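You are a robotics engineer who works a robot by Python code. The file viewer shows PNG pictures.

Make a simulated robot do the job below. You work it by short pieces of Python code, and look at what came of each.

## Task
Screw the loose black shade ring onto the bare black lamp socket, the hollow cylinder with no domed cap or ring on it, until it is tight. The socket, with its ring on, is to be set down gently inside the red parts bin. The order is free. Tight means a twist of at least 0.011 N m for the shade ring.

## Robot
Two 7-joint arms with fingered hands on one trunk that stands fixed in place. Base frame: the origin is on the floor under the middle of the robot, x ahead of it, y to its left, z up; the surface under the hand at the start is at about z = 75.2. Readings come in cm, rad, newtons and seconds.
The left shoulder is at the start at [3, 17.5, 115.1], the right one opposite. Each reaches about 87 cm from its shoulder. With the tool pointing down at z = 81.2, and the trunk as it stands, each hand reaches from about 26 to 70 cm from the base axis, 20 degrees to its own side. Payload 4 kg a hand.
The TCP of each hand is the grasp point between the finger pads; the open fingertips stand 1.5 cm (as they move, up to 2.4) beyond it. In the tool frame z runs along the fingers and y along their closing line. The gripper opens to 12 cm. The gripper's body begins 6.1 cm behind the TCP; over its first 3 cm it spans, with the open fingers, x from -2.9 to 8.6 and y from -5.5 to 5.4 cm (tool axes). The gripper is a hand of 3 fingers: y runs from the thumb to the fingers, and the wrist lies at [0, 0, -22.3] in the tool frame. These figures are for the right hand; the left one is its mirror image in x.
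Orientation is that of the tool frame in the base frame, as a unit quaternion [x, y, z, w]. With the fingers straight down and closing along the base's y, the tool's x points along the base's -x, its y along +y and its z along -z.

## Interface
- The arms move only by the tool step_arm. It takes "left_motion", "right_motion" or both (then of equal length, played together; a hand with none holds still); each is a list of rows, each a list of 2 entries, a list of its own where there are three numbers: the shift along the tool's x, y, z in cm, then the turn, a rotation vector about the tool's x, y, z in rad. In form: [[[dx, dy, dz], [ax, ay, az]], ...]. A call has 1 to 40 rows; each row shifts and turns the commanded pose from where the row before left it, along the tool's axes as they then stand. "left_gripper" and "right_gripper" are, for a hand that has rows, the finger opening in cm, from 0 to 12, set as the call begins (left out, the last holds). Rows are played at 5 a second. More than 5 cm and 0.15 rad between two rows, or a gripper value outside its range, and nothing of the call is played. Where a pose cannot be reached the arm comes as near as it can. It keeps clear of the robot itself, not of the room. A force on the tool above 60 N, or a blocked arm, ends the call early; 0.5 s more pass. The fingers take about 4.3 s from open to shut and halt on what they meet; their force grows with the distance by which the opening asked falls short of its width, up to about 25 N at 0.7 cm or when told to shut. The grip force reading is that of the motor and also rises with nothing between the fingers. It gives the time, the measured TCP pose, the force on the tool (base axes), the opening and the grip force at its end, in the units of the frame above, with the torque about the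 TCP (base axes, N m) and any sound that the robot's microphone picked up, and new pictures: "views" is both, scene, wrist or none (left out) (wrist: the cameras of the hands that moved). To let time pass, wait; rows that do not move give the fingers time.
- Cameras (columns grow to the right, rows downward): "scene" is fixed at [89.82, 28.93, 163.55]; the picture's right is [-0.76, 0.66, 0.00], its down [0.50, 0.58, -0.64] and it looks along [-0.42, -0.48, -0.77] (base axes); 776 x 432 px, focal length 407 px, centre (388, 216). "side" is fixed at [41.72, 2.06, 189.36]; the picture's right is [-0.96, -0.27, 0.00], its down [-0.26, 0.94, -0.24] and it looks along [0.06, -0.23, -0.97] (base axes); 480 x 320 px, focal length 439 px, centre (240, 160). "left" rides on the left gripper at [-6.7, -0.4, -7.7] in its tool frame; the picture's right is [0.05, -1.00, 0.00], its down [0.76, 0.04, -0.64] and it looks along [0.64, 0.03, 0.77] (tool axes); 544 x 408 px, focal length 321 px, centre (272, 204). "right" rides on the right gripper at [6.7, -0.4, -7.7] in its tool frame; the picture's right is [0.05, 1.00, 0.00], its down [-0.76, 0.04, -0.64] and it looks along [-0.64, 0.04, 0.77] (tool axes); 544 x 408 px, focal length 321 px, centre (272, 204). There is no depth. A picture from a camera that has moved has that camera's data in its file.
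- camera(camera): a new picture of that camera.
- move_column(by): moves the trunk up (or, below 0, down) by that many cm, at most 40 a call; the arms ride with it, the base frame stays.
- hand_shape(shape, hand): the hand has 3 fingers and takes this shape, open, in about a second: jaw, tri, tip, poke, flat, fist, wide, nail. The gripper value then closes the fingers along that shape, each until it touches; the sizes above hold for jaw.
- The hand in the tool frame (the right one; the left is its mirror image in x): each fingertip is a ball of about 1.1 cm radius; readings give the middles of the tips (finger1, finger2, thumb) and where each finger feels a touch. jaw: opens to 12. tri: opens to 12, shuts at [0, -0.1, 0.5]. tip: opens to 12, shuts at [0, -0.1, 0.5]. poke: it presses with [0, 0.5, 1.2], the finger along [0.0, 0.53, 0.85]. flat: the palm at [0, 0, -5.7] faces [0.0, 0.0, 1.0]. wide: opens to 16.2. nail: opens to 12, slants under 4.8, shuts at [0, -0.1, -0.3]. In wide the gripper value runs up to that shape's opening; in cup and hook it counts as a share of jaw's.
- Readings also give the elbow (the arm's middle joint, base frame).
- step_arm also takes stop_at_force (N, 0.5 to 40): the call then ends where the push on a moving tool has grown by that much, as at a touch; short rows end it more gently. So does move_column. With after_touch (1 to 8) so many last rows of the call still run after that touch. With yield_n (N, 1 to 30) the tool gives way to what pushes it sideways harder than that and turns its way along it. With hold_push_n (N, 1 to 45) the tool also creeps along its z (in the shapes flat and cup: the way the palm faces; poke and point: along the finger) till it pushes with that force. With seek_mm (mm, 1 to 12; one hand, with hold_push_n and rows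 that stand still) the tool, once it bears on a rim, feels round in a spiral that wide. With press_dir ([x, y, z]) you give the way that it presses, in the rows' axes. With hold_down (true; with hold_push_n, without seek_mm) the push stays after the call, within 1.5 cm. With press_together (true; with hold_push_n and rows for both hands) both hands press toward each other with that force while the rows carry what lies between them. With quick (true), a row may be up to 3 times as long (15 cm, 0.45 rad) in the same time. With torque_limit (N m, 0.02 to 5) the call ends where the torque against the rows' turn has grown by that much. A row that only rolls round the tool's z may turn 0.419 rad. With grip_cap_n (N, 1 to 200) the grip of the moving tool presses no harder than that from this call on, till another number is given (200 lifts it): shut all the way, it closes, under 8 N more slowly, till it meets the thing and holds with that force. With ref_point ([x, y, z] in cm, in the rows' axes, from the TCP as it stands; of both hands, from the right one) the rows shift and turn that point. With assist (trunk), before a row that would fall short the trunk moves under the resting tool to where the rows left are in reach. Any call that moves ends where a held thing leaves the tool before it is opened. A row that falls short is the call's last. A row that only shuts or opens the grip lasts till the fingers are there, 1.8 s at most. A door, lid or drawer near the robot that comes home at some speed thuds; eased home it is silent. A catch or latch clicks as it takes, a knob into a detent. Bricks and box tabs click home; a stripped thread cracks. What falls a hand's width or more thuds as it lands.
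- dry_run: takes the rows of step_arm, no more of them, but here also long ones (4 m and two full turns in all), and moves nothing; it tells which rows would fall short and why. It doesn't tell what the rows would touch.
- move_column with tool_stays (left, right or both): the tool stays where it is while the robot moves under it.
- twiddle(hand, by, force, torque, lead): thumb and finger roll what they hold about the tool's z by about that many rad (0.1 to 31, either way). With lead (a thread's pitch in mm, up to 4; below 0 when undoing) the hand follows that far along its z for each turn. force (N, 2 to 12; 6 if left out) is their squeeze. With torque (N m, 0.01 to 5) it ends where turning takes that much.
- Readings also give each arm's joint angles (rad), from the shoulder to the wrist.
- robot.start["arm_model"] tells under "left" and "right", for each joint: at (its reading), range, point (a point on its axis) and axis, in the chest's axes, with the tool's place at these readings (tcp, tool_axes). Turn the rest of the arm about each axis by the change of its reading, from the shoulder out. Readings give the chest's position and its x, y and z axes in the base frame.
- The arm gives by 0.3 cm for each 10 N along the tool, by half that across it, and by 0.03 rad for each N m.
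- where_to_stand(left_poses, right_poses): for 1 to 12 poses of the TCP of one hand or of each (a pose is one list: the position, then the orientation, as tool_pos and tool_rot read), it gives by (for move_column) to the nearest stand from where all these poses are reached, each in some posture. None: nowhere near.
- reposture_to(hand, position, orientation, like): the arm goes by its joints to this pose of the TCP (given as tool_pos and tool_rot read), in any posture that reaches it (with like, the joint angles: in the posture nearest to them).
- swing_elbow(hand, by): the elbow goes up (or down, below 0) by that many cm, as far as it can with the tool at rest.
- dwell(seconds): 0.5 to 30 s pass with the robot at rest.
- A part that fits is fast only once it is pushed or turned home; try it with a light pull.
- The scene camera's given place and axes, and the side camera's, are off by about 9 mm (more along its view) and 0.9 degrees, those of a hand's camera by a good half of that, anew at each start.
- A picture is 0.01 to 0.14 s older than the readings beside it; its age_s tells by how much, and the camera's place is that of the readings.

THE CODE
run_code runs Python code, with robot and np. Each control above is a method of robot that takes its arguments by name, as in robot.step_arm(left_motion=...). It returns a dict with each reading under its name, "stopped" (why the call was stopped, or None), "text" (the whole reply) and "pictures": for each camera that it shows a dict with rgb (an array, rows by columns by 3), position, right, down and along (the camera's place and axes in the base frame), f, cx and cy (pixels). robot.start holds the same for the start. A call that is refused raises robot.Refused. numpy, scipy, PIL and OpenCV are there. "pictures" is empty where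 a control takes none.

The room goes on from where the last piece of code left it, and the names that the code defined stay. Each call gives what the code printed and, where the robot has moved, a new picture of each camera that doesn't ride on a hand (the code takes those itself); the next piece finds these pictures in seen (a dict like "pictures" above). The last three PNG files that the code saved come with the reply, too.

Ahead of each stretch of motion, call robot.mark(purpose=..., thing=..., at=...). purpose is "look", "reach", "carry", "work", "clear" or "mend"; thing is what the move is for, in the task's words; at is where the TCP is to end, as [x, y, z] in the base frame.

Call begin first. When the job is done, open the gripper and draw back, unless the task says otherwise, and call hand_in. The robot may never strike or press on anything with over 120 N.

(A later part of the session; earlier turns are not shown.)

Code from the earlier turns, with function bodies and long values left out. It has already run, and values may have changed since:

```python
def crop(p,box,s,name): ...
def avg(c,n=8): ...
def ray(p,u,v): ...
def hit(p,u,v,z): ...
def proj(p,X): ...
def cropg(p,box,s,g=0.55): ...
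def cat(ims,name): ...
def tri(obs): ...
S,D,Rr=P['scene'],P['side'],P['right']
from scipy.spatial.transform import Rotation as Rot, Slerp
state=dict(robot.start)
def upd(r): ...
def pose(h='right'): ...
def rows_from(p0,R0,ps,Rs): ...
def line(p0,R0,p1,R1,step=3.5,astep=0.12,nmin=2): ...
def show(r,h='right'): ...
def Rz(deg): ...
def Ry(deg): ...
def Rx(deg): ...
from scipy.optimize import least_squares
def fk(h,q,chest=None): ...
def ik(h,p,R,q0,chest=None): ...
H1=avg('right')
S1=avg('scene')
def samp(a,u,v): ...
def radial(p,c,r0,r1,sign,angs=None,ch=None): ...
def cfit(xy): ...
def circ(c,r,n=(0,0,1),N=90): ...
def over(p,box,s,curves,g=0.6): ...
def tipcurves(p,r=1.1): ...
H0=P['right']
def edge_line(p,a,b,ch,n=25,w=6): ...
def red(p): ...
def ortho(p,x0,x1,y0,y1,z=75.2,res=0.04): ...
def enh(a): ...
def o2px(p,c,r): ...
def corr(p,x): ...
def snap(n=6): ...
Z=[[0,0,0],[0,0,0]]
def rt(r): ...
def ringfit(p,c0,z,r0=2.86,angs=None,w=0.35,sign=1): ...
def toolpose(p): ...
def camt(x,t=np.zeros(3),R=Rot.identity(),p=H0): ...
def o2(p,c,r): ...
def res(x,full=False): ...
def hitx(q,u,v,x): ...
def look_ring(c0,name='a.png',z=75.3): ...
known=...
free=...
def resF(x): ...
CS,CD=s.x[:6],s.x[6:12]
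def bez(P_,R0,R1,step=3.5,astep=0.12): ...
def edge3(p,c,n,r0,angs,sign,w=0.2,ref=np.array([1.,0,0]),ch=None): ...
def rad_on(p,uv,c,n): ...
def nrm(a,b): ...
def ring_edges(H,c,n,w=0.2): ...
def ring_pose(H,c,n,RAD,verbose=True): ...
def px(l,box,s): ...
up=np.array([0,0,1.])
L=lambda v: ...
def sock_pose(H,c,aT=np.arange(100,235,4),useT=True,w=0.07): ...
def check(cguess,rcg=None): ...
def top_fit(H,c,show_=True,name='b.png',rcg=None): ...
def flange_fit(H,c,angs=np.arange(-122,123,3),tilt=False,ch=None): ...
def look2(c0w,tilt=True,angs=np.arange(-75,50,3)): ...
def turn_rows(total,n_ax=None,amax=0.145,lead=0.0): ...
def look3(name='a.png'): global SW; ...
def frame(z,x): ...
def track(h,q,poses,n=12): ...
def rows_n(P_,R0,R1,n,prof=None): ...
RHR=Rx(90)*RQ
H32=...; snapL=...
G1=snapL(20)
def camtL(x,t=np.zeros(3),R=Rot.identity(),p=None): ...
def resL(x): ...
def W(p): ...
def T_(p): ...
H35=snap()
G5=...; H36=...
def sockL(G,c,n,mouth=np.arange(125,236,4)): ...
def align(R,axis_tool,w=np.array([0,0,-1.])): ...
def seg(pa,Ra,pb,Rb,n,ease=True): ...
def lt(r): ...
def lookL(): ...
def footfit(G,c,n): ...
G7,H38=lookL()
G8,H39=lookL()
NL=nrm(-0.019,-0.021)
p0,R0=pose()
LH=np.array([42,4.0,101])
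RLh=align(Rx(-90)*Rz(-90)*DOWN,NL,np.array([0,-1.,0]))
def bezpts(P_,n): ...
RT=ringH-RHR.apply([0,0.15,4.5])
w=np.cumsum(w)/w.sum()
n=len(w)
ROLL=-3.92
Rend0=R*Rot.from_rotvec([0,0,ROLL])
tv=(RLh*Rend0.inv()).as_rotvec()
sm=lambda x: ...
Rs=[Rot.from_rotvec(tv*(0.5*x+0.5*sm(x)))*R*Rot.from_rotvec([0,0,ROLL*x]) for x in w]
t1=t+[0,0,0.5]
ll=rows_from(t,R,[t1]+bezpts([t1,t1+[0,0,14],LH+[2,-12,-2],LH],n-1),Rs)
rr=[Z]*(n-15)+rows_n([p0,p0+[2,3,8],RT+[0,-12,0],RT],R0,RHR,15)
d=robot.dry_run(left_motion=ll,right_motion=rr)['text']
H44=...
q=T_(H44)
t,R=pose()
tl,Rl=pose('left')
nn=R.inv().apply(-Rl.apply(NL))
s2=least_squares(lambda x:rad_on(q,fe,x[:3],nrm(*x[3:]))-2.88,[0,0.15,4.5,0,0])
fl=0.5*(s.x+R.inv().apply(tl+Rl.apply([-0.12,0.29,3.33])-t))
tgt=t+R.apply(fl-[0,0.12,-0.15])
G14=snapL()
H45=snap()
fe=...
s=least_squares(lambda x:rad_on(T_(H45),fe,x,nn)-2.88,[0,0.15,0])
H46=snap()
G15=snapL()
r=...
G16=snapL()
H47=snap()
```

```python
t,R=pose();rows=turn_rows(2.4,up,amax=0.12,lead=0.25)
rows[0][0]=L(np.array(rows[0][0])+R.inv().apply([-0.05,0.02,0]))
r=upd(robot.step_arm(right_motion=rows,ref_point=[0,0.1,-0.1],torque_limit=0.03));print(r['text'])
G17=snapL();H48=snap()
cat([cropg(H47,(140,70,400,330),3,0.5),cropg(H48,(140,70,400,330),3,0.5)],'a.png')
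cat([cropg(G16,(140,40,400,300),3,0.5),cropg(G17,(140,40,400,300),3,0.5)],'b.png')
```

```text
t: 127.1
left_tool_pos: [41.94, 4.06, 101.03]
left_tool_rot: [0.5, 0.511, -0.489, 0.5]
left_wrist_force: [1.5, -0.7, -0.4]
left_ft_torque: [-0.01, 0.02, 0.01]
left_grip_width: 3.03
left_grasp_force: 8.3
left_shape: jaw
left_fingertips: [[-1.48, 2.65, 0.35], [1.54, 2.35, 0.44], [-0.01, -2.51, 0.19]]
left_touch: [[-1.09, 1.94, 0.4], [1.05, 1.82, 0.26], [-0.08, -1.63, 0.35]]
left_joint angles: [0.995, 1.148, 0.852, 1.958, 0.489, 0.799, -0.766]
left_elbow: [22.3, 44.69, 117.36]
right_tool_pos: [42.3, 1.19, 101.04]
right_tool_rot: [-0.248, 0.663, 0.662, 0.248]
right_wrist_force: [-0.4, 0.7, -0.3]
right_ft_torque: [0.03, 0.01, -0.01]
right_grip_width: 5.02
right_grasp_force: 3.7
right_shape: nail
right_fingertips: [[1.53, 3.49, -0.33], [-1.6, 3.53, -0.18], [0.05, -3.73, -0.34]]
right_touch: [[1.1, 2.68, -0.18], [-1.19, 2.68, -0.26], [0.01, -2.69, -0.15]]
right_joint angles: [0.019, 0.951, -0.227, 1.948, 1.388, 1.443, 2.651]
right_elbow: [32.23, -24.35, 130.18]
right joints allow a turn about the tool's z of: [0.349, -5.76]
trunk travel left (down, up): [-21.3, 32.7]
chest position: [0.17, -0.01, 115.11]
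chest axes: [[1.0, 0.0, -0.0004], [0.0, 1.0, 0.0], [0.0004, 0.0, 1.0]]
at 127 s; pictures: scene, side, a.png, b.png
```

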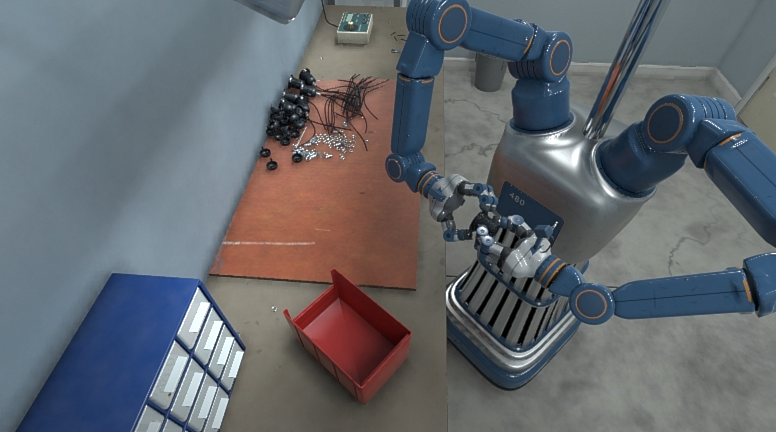

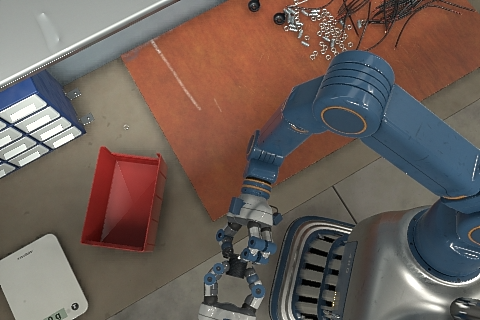

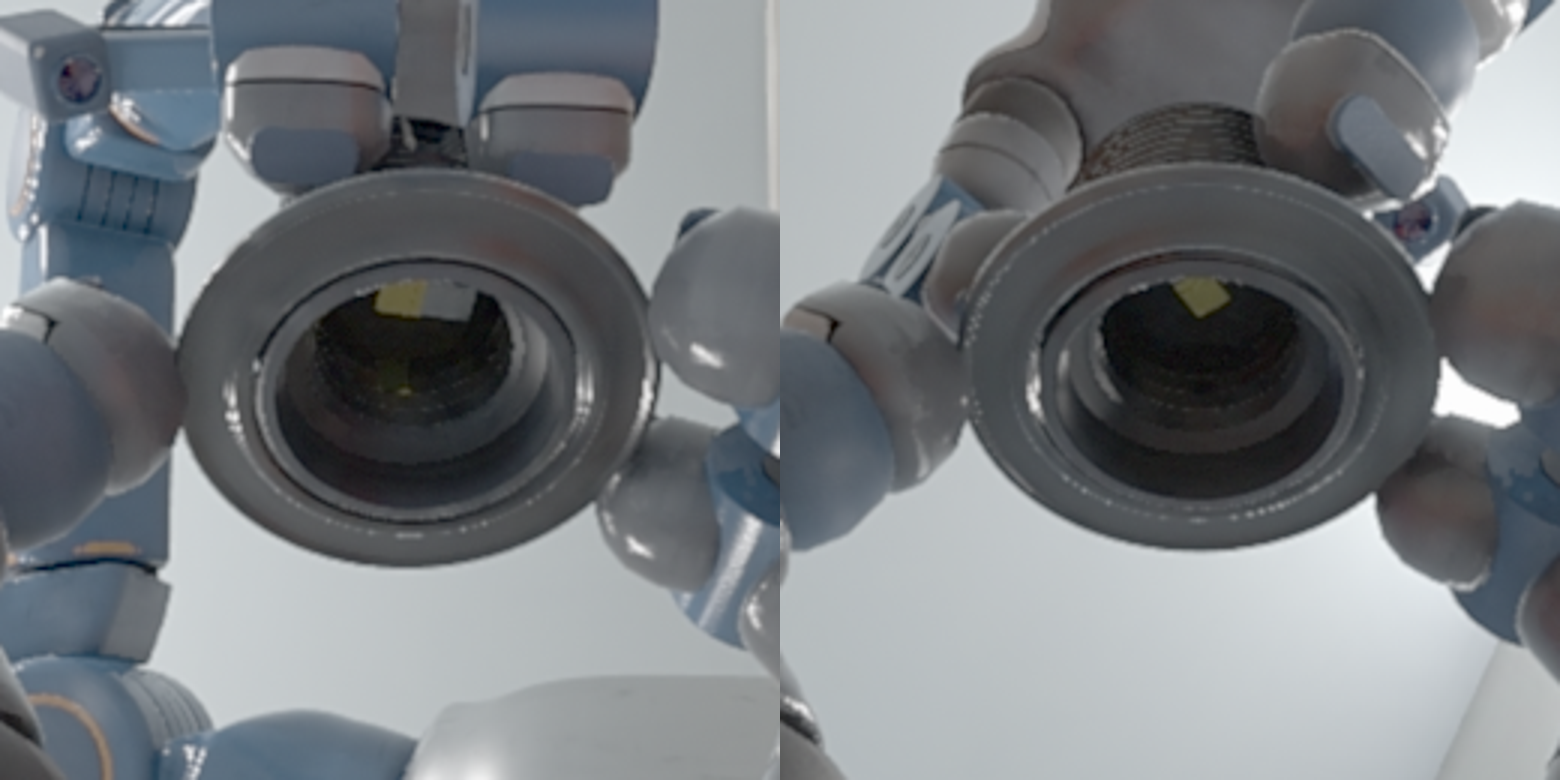

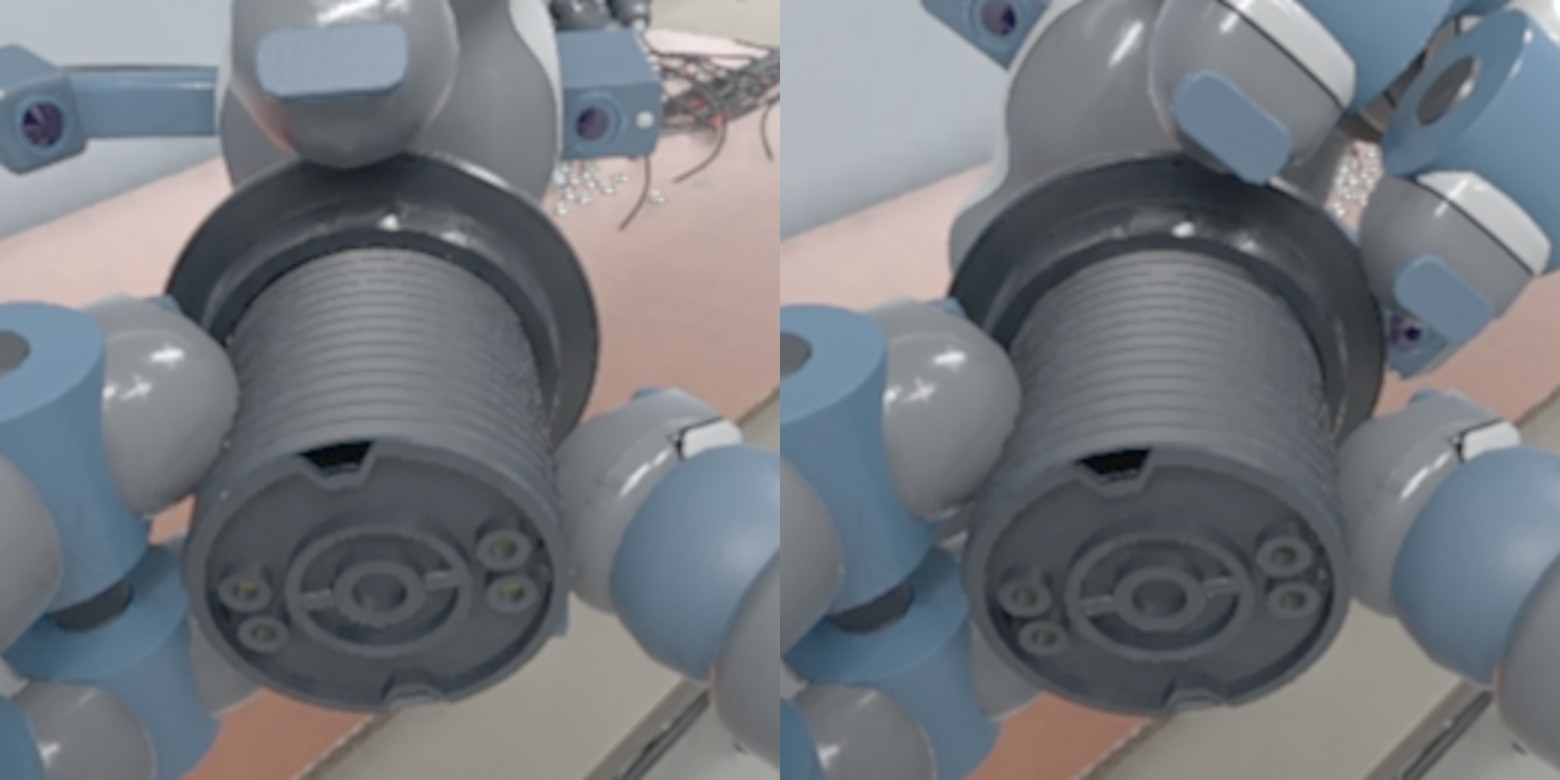

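```python
tl,Rl=pose('left');t,R=pose()
AXL=Rl.inv().apply(-R.apply([0,0,1]));print(AXL,Rl.inv().apply(t+R.apply([0,0.12,-0.1])-tl))
robot.mark(purpose='work',thing='screw the shade ring tight',at=L(tl))
r=upd(robot.step_arm(left_motion=turn_rows(3.2,AXL,amax=0.12,lead=0.25),ref_point=[-0.12,0.3,3.15],torque_limit=0.03));print(r['text'])
G18=snapL();H49=snap()
cat([cropg(H48,(140,70,400,330),3,0.5),cropg(H49,(140,70,400,330),3,0.5)],'a.png')
cat([cropg(G,(240,75,300,200),8,0.45) for G in (G15,G17,G18)],'b.png')
```

```text
[-0.023 -0.022  0.999] [-0.166  0.216  2.972]
t: 128.8
left_tool_pos: [42.05, 4.02, 100.77]
left_tool_rot: [0.599, 0.38, -0.36, 0.606]
left_wrist_force: [0.3, 1.5, -0.3]
left_ft_torque: [0.04, 0.02, 0.0]
left_grip_width: 2.98
left_grasp_force: 8.1
left_shape: jaw
left_fingertips: [[-1.5, 2.69, 0.47], [1.59, 2.41, 0.44], [-0.01, -2.51, 0.19]]
left_touch: [[-1.13, 1.94, 0.42], [1.09, 1.79, 0.3], [-0.11, -1.61, 0.21]]
left_joint angles: [1.065, 1.237, 0.948, 1.96, 0.337, 0.754, -1.112]
left_elbow: [21.2, 45.47, 114.08]
right_tool_pos: [42.43, 0.9, 101.07]
right_tool_rot: [-0.248, 0.662, 0.662, 0.248]
right_wrist_force: [0.4, -0.2, 1.1]
right_ft_torque: [0.0, 0.0, 0.04]
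right_grip_width: 4.99
right_grasp_force: 4.0
right_shape: nail
right_fingertips: [[1.67, 3.51, -0.24], [-1.68, 3.37, -0.35], [0.05, -3.73, -0.34]]
right_touch: [[1.33, 2.7, -0.15], [-1.27, 2.55, -0.24], [-0.07, -2.72, 0.04]]
right_joint angles: [0.021, 0.951, -0.227, 1.948, 1.386, 1.445, 2.649]
right_elbow: [32.02, -24.57, 129.97]
left joints allow a turn about the tool's z of: [2.967, -4.712]
trunk travel left (down, up): [-21.3, 32.7]
chest position: [0.18, -0.05, 115.11]
chest axes: [[1.0, 0.0, -0.0005], [0.0, 1.0, 0.0004], [0.0005, -0.0004, 1.0]]
stopped in row 7 (left hand): the torque grew by the amount asked; the commanded pose is now the measured one
at 129 s; pictures: scene, side, a.png, b.png
```

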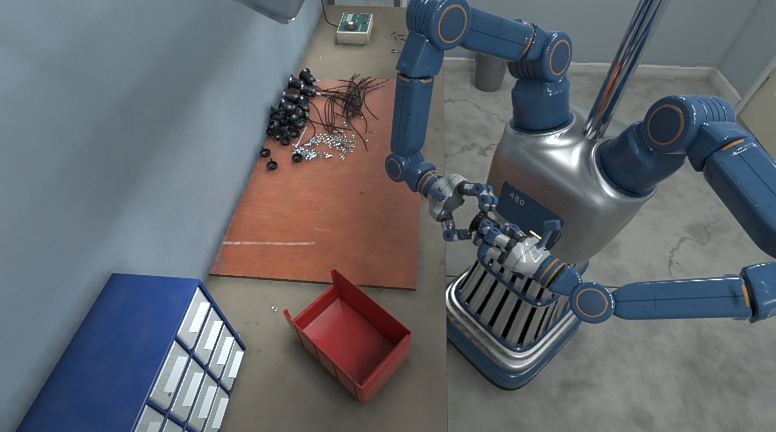

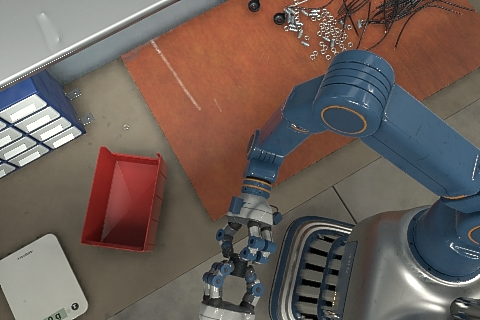

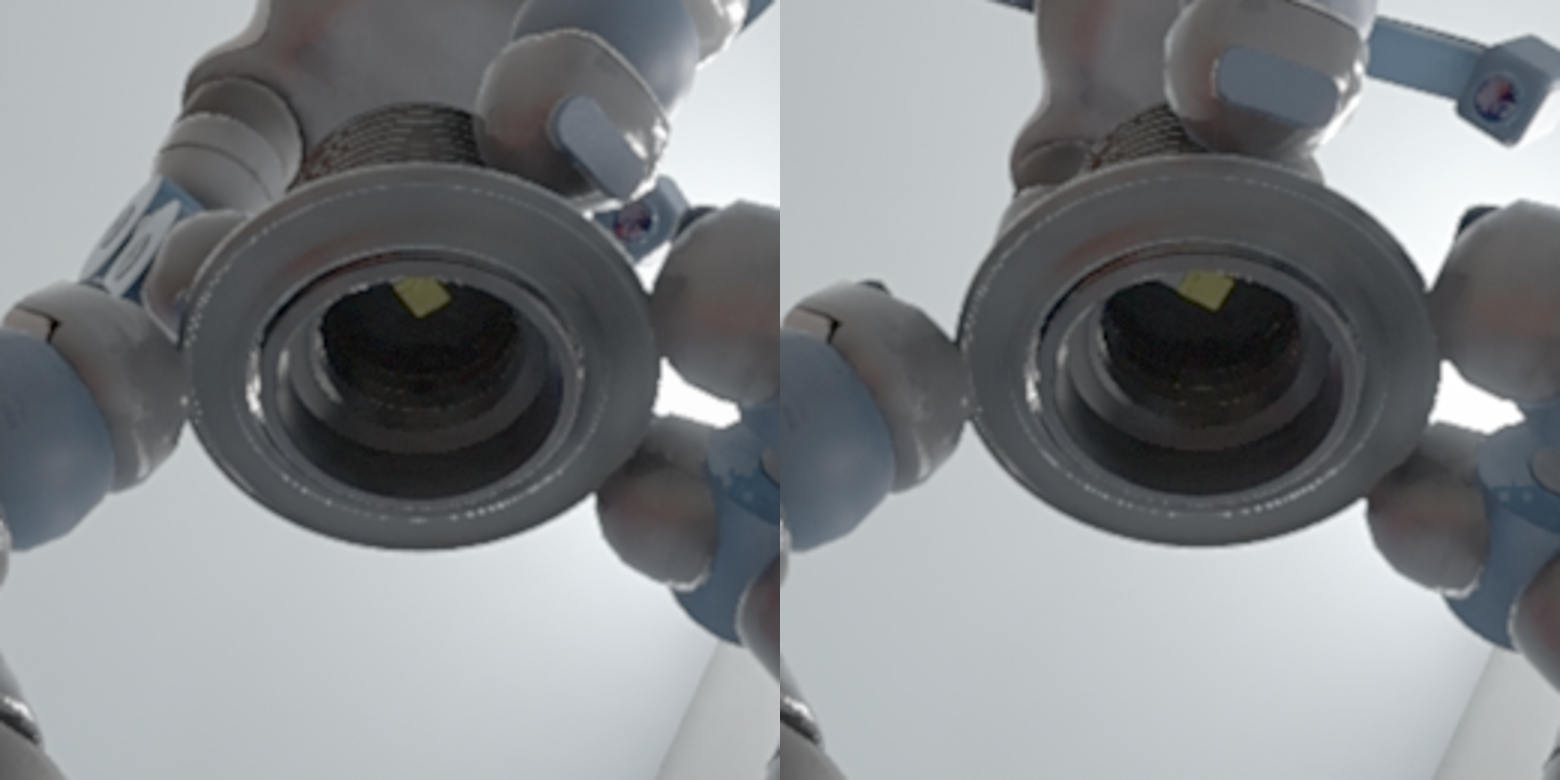

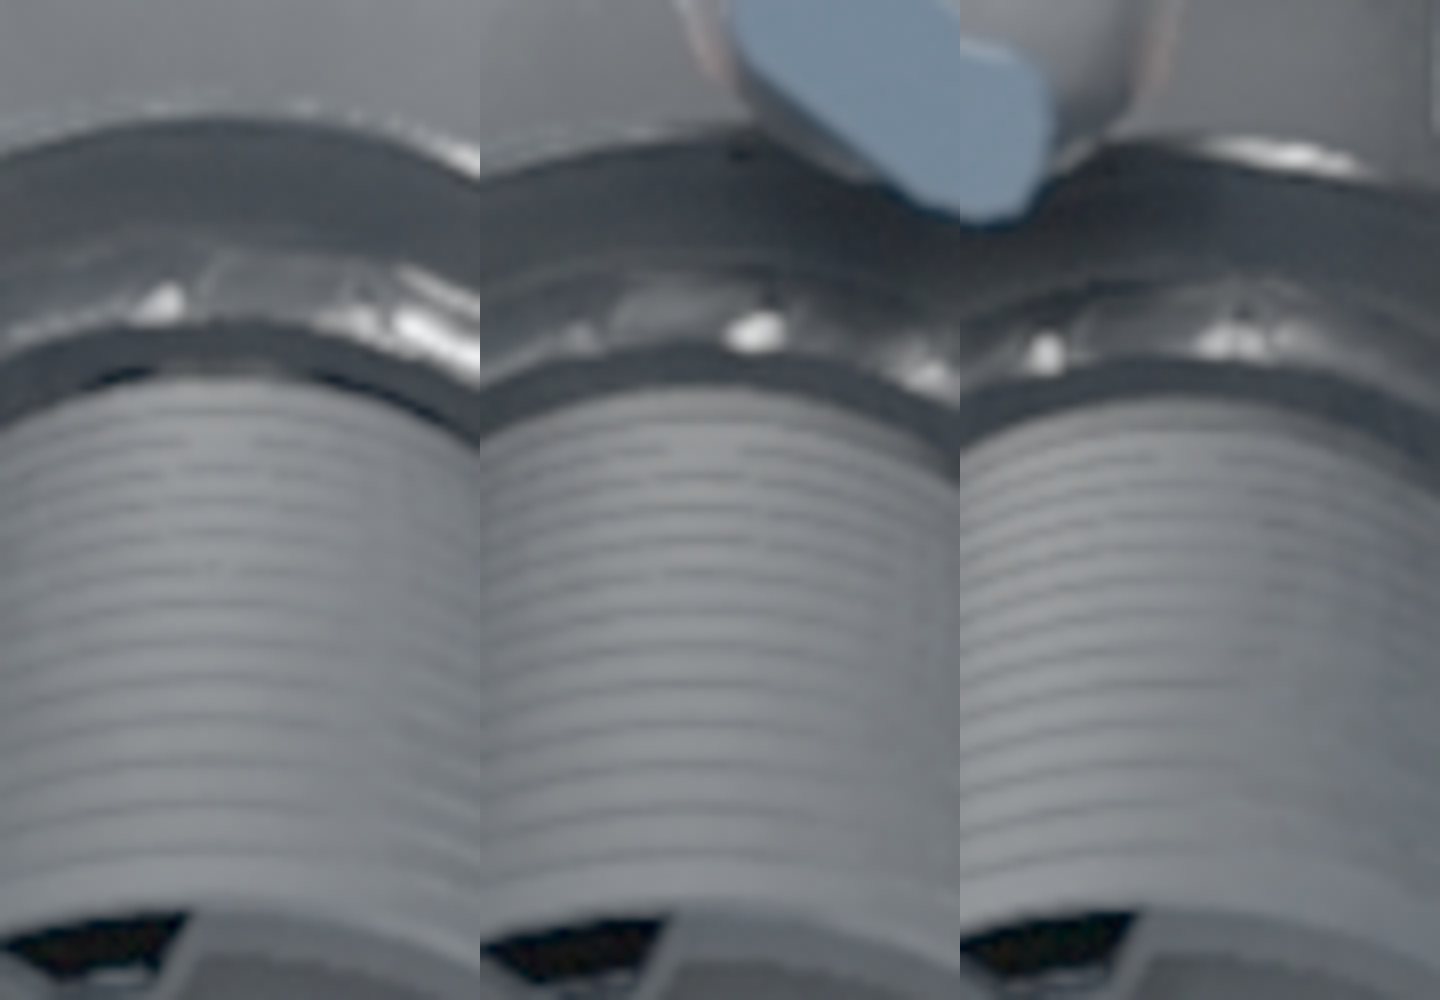

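```python
Rprev=pose('left')[1]
r=upd(robot.step_arm(left_motion=[[[0,0,0],L(AXL*0.035)]]*12,ref_point=[-0.12,0.3,3.15],torque_limit=0.03));print(r['text'])
print('turned',(Rprev.inv()*pose('left')[1]).as_rotvec())
G19=snapL();H50=snap()
cat([cropg(H49,(140,70,400,330),3,0.5),cropg(H50,(140,70,400,330),3,0.5)],'a.png')
cat([cropg(G,(220,75,320,220),7,0.45) for G in (G18,G19)],'b.png')
```

```text
t: 129.8
left_tool_pos: [41.97, 3.97, 100.77]
left_tool_rot: [0.609, 0.368, -0.347, 0.611]
left_wrist_force: [0.0, 1.2, 0.0]
left_ft_torque: [0.01, 0.03, -0.02]
left_grip_width: 2.98
left_grasp_force: 7.8
left_shape: jaw
left_fingertips: [[-1.5, 2.69, 0.47], [1.59, 2.41, 0.44], [-0.01, -2.51, 0.19]]
left_touch: [[-1.11, 2.02, 0.38], [0.98, 1.74, 0.28], [-0.14, -1.61, 0.26]]
left_joint angles: [1.068, 1.241, 0.955, 1.958, 0.319, 0.75, -1.138]
left_elbow: [21.04, 45.92, 114.0]
right_tool_pos: [42.42, 0.95, 101.06]
right_tool_rot: [-0.248, 0.663, 0.662, 0.248]
right_wrist_force: [0.1, -1.6, 0.3]
right_ft_torque: [-0.02, -0.04, -0.02]
right_grip_width: 4.99
right_grasp_force: 4.3
right_shape: nail
right_fingertips: [[1.67, 3.51, -0.24], [-1.68, 3.37, -0.35], [0.05, -3.73, -0.34]]
right_touch: [[1.39, 2.66, -0.18], [-1.16, 2.56, -0.16], [0.06, -2.69, -0.04]]
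right_joint angles: [0.021, 0.951, -0.227, 1.948, 1.388, 1.445, 2.649]
right_elbow: [32.02, -24.57, 129.97]
left joints allow a turn about the tool's z of: [2.967, -4.712]
trunk travel left (down, up): [-21.3, 32.7]
chest position: [0.17, -0.01, 115.11]
chest axes: [[1.0, 0.0, -0.0003], [0.0, 1.0, 0.0], [0.0003, 0.0, 1.0]]
stopped in row 3 (left hand): the torque grew by the amount asked; the commanded pose is now the measured one
turned [0.005 0.004 0.041]
at 130 s; pictures: scene, side, a.png, b.png
```

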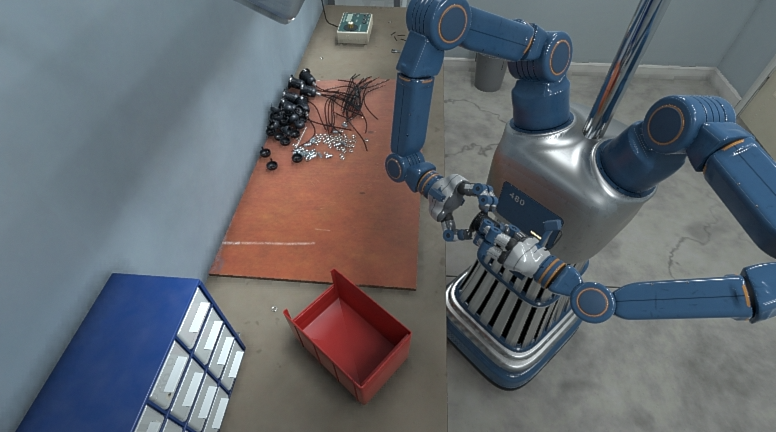

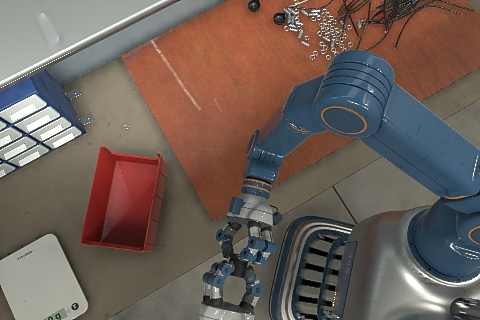

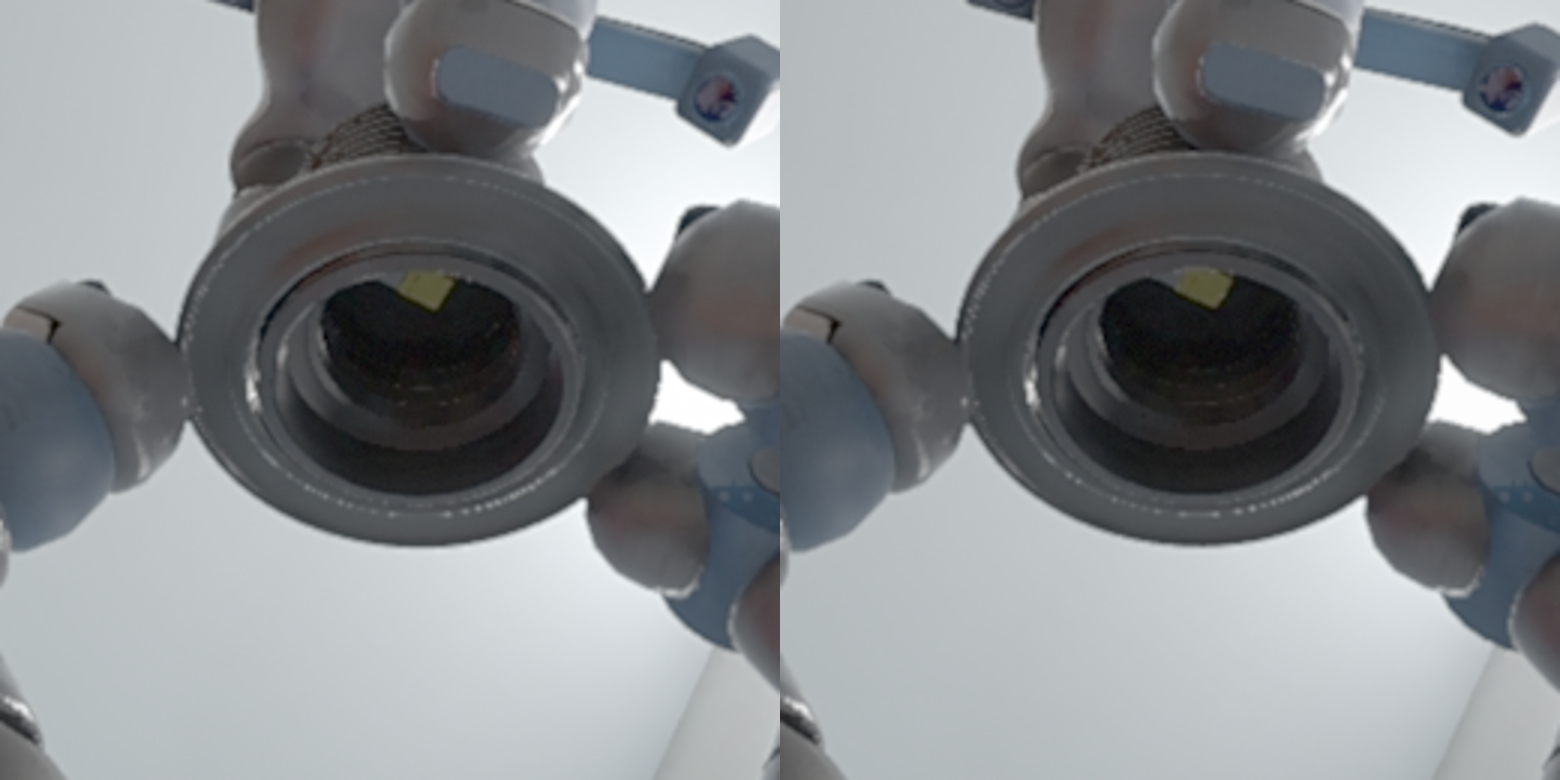

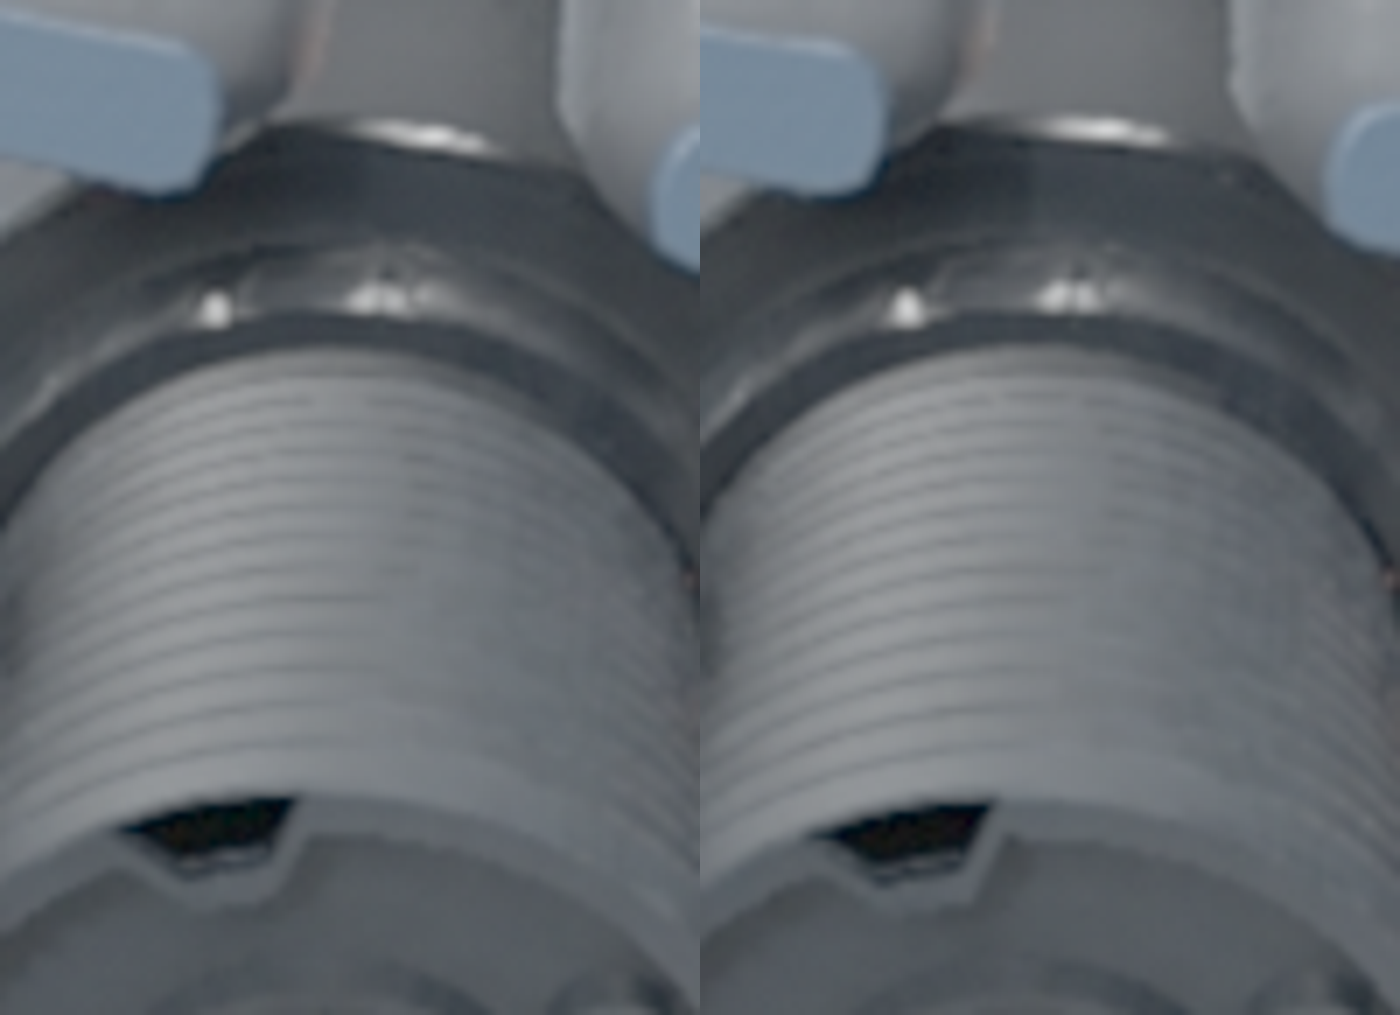

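```python
S5=avg('scene',12);D5=avg('side',12)
cropg(S5,(275,262,420,410),8,0.7).save('a.png')
cropg(D5,(72,138,176,258),9,0.7).save('b.png')
cat([cropg(H36,(250,0,500,170),4,0.7),cropg(H0,(395,180,455,270),6,0.6)],'c.png')
```

```text
at 130 s; pictures: a.png, b.png, c.png
```

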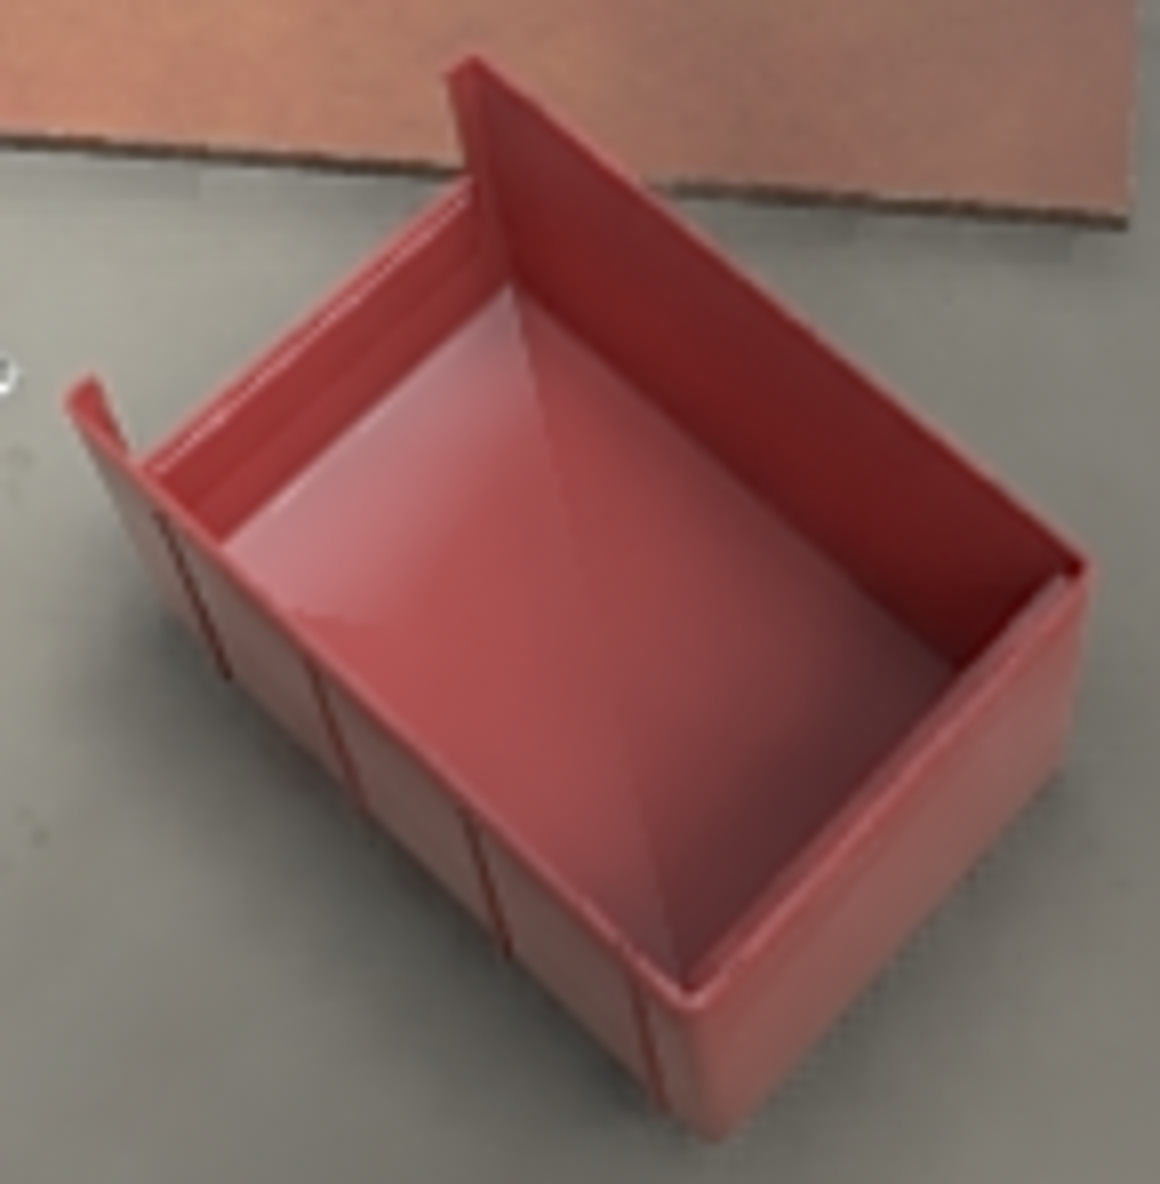

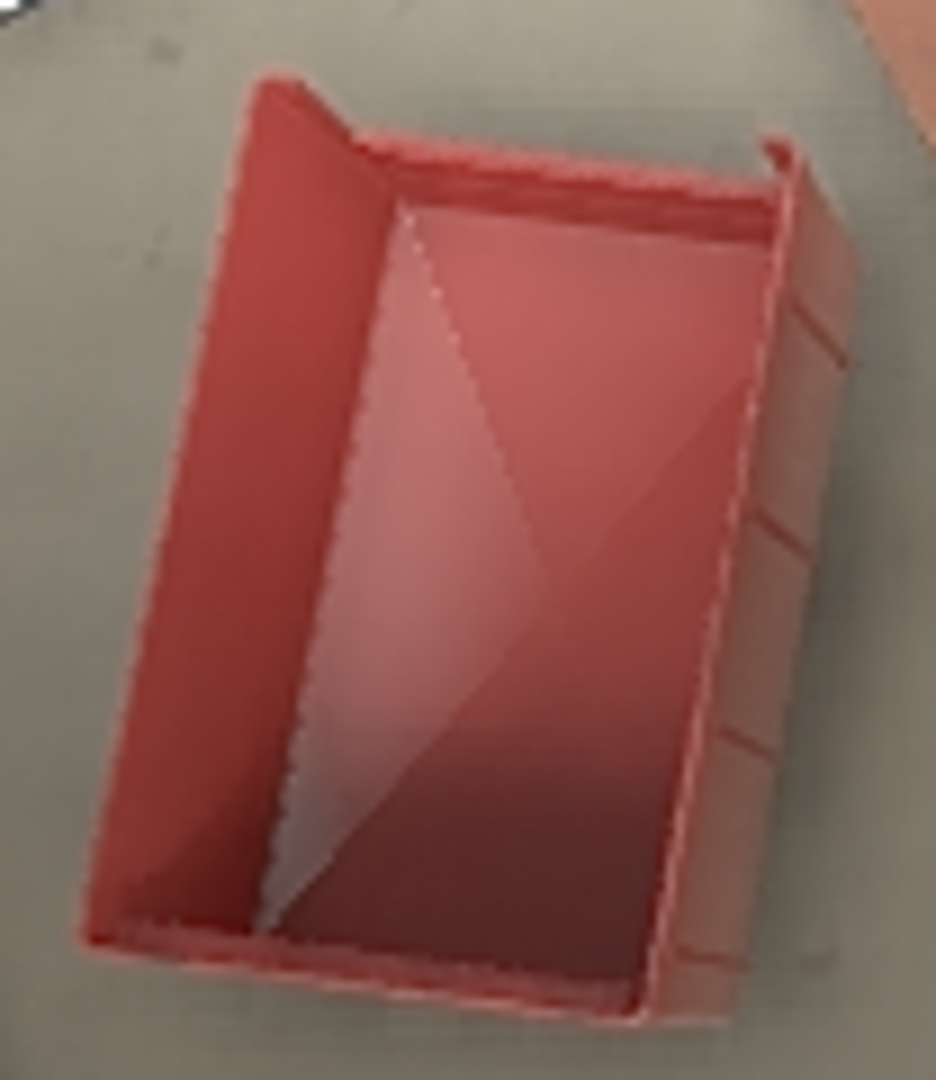

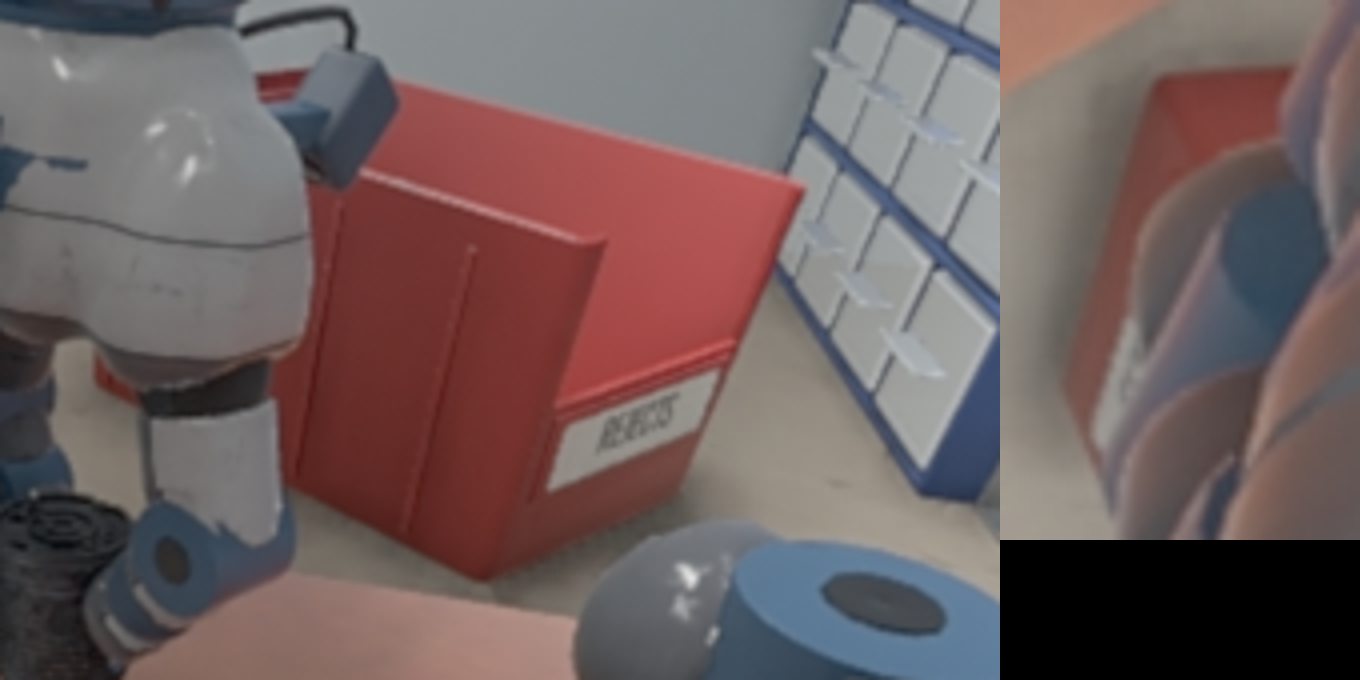

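```python
s8=lambda x,y:(275+x/8,262+y/8);d9=lambda x,y:(72+x/9,138+y/9);h4=lambda x,y:(250+x/4,y/4);z6=lambda x,y:(395+(x-1000)/6,180+y/6)
# bin params: cx,cy,yaw,Wtop,Ltop,ztop,zbot,draft,zfloor ; u across (+ far), v along (+ back)
def bpt(b,su,sv,lev,inset=0.0):
    cx,cy,yaw,Wt,Lt,zt,zb,dr,zf=b;z={'t':zt,'b':zb,'f':zf}[lev];k=dr*(zt-z)/(zt-zb)+inset
    u=su*(Wt/2-k);v=sv*(Lt/2-k);return np.array([cx+u*np.cos(yaw)-v*np.sin(yaw),cy+u*np.sin(yaw)+v*np.cos(yaw),z])
BO=[('S',s8(473,55),(-1,-1,'t',.12)),('S',s8(66,403),(1,-1,'t',.12)),('S',s8(692,1006),(1,1,'t',.12)),('S',s8(1097,572),(-1,1,'t',.12)),('S',s8(715,1143),(1,1,'b',.12)),('S',s8(1064,760),(-1,1,'b',.12)),('S',s8(512,287),(-1,-1,'f',.35)),
('D',d9(795,140),(-1,-1,'t',.12)),('D',d9(258,72),(1,-1,'t',.12)),('D',d9(80,945),(1,1,'t',.12)),('D',d9(645,1025),(-1,1,'t',.12)),('D',d9(860,265),(-1,-1,'b',.12)),('D',d9(732,1022),(-1,1,'b',.12)),('D',d9(400,203),(1,-1,'f',.35)),('D',d9(550,583),(0,0,'f',.35)),
('H',h4(584,243),(-1,-1,'t',.12)),('H',h4(806,190),(1,-1,'t',.12)),('H',h4(484,581),(-1,-1,'b',.12)),('H',h4(679,494),(1,-1,'b',.12)),('H',h4(94,383),(-1,1,'b',.12)),
('Z',z6(1155,77),(-1,-1,'b',.12)),('Z',z6(1063,385),(1,-1,'b',.12))]
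H0w=W(H0);H36w=W(H36)
def resB(x):
    b=x[:9];cams={'S':corr(S,x[9:15]),'D':corr(D,x[15:21]),'H':corr(H36w,x[21:27]),'Z':corr(H0w,x[27:33])};r=[]
    for c_,uv,sp in BO: r+=list((proj(cams[c_],bpt(b,*sp))-uv)/0.8)
    for h,z,us,ud in known:
        Y=hit(cams['Z'],*h,z);r+=list((proj(cams['S'],Y)-us)/1.0)
        if ud: r+=list((proj(cams['D'],Y)-ud)/1.0)
    for Y,(us,ud) in zip(([17.8,-50.7,79.33],[17.8,-50.7,75.2]),free[:2]): r+=list((proj(cams['S'],Y)-us)/0.6)+list((proj(cams['D'],Y)-ud)/0.6)
    r+=list((proj(cams['S'],[46.82,-19.29,75.4])-[395.5,246.5])/0.8)+list((proj(cams['H'],[46.82,-19.29,75.25])-[225+(883-600)/8,115+565/8])/1.0)
    sg=np.array([.9,.9,1.8,.016,.016,.016]);sh=np.array([.1,.1,.1,.004,.004,.004])
    return np.r_[r,x[9:15]/sg,x[15:21]/sg,x[21:27]/sh,x[27:33]/sh]
s=least_squares(resB,np.r_[72.8,-5,0.125,14.5,23,86.5,74.6,0.5,75.3,CS,CD,np.zeros(12)],loss='soft_l1');BN=s.x[:9]
print(BN,s.cost,np.sqrt(np.diag(np.linalg.inv(s.jac.T@s.jac)))[:9]);print(s.fun[:2*len(BO)].reshape(-1,2).round(1).tolist())
CS,CD=s.x[9:15],s.x[15:21]
print([bpt(BN,a,b,'t').round(1) for a in(-1,1) for b in (-1,1)])
# check hand model on the pictures of the left hand
def box(x0,x1,y0,y1,z0,z1,n=6):
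    g=np.linspace(0,1,n);o=[]
    for a in (0,1):
        for b in (0,1):
            for t_ in g: o+=[(t_,a,b),(a,t_,b),(a,b,t_)]
    return np.array(o)*[x1-x0,y1-y0,z1-z0]+[x0,y0,z0]
H32['lpose']=G1['pose'];H36['lpose']=G5['pose']
parts=[(box(-2.9,2.9,-5.5,5.4,-9.1,-6.1),'lime'),(box(2.5,4.3,-1.3,0.6,-10.3,-7.4),'red'),(box(-8.6,-5.5,-1.5,0.7,-10.5,-7.0),'yellow')]
cat([over(W(H),bb,sc,[(H['lpose'][0]+H['lpose'][1].apply(X),c_) for X,c_ in parts]) for H,bb,sc in ((H35,(180,0,420,200),3),(H36,(190,0,370,200),3))],'a.png')
tl,Rl=pose('left')
cat([over(corr(S5,CS),(450,195,580,305),6,[(tl+Rl.apply(X),c_) for X,c_ in parts]),over(corr(S1,CS),(300,110,380,205),7,[(H1['pose'][0]+H1['pose'][1].apply(X*[-1,1,1]),c_) for X,c_ in parts])],'b.png')
cat([cropg(H,(170,0,380,200),3,0.7) for H in (H38,H39)],'c.png')
```

```text
[72.73  -5.271  0.127 14.794 23.394 86.294 74.166  0.329 74.465] 11.601888209427438 [0.23  0.211 0.004 0.142 0.165 0.135 0.152 0.068 0.38 ]
[[-0.0, -0.2], [-0.0, -0.4], [0.0, 1.0], [-0.1, -0.1], [0.2, 0.4], [-0.3, -0.4], [-0.1, -0.4], [0.1, 0.7], [0.6, 0.8], [0.2, 0.1], [-0.4, -0.6], [-0.5, -1.7], [-0.9, -0.5], [0.1, -0.3], [0.7, 1.7], [0.4, 0.5], [0.3, -0.6], [-0.4, 0.6], [-0.3, -0.6], [0.0, 0.3], [0.2, -0.4], [0.3, 0.6]]
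[array([ 66.9, -17.8,  86.3]), array([63.9,  5.4, 86.3]), array([ 81.5, -15.9,  86.3]), array([78.6,  7.3, 86.3])]
at 130 s; pictures: a.png, b.png, c.png
```

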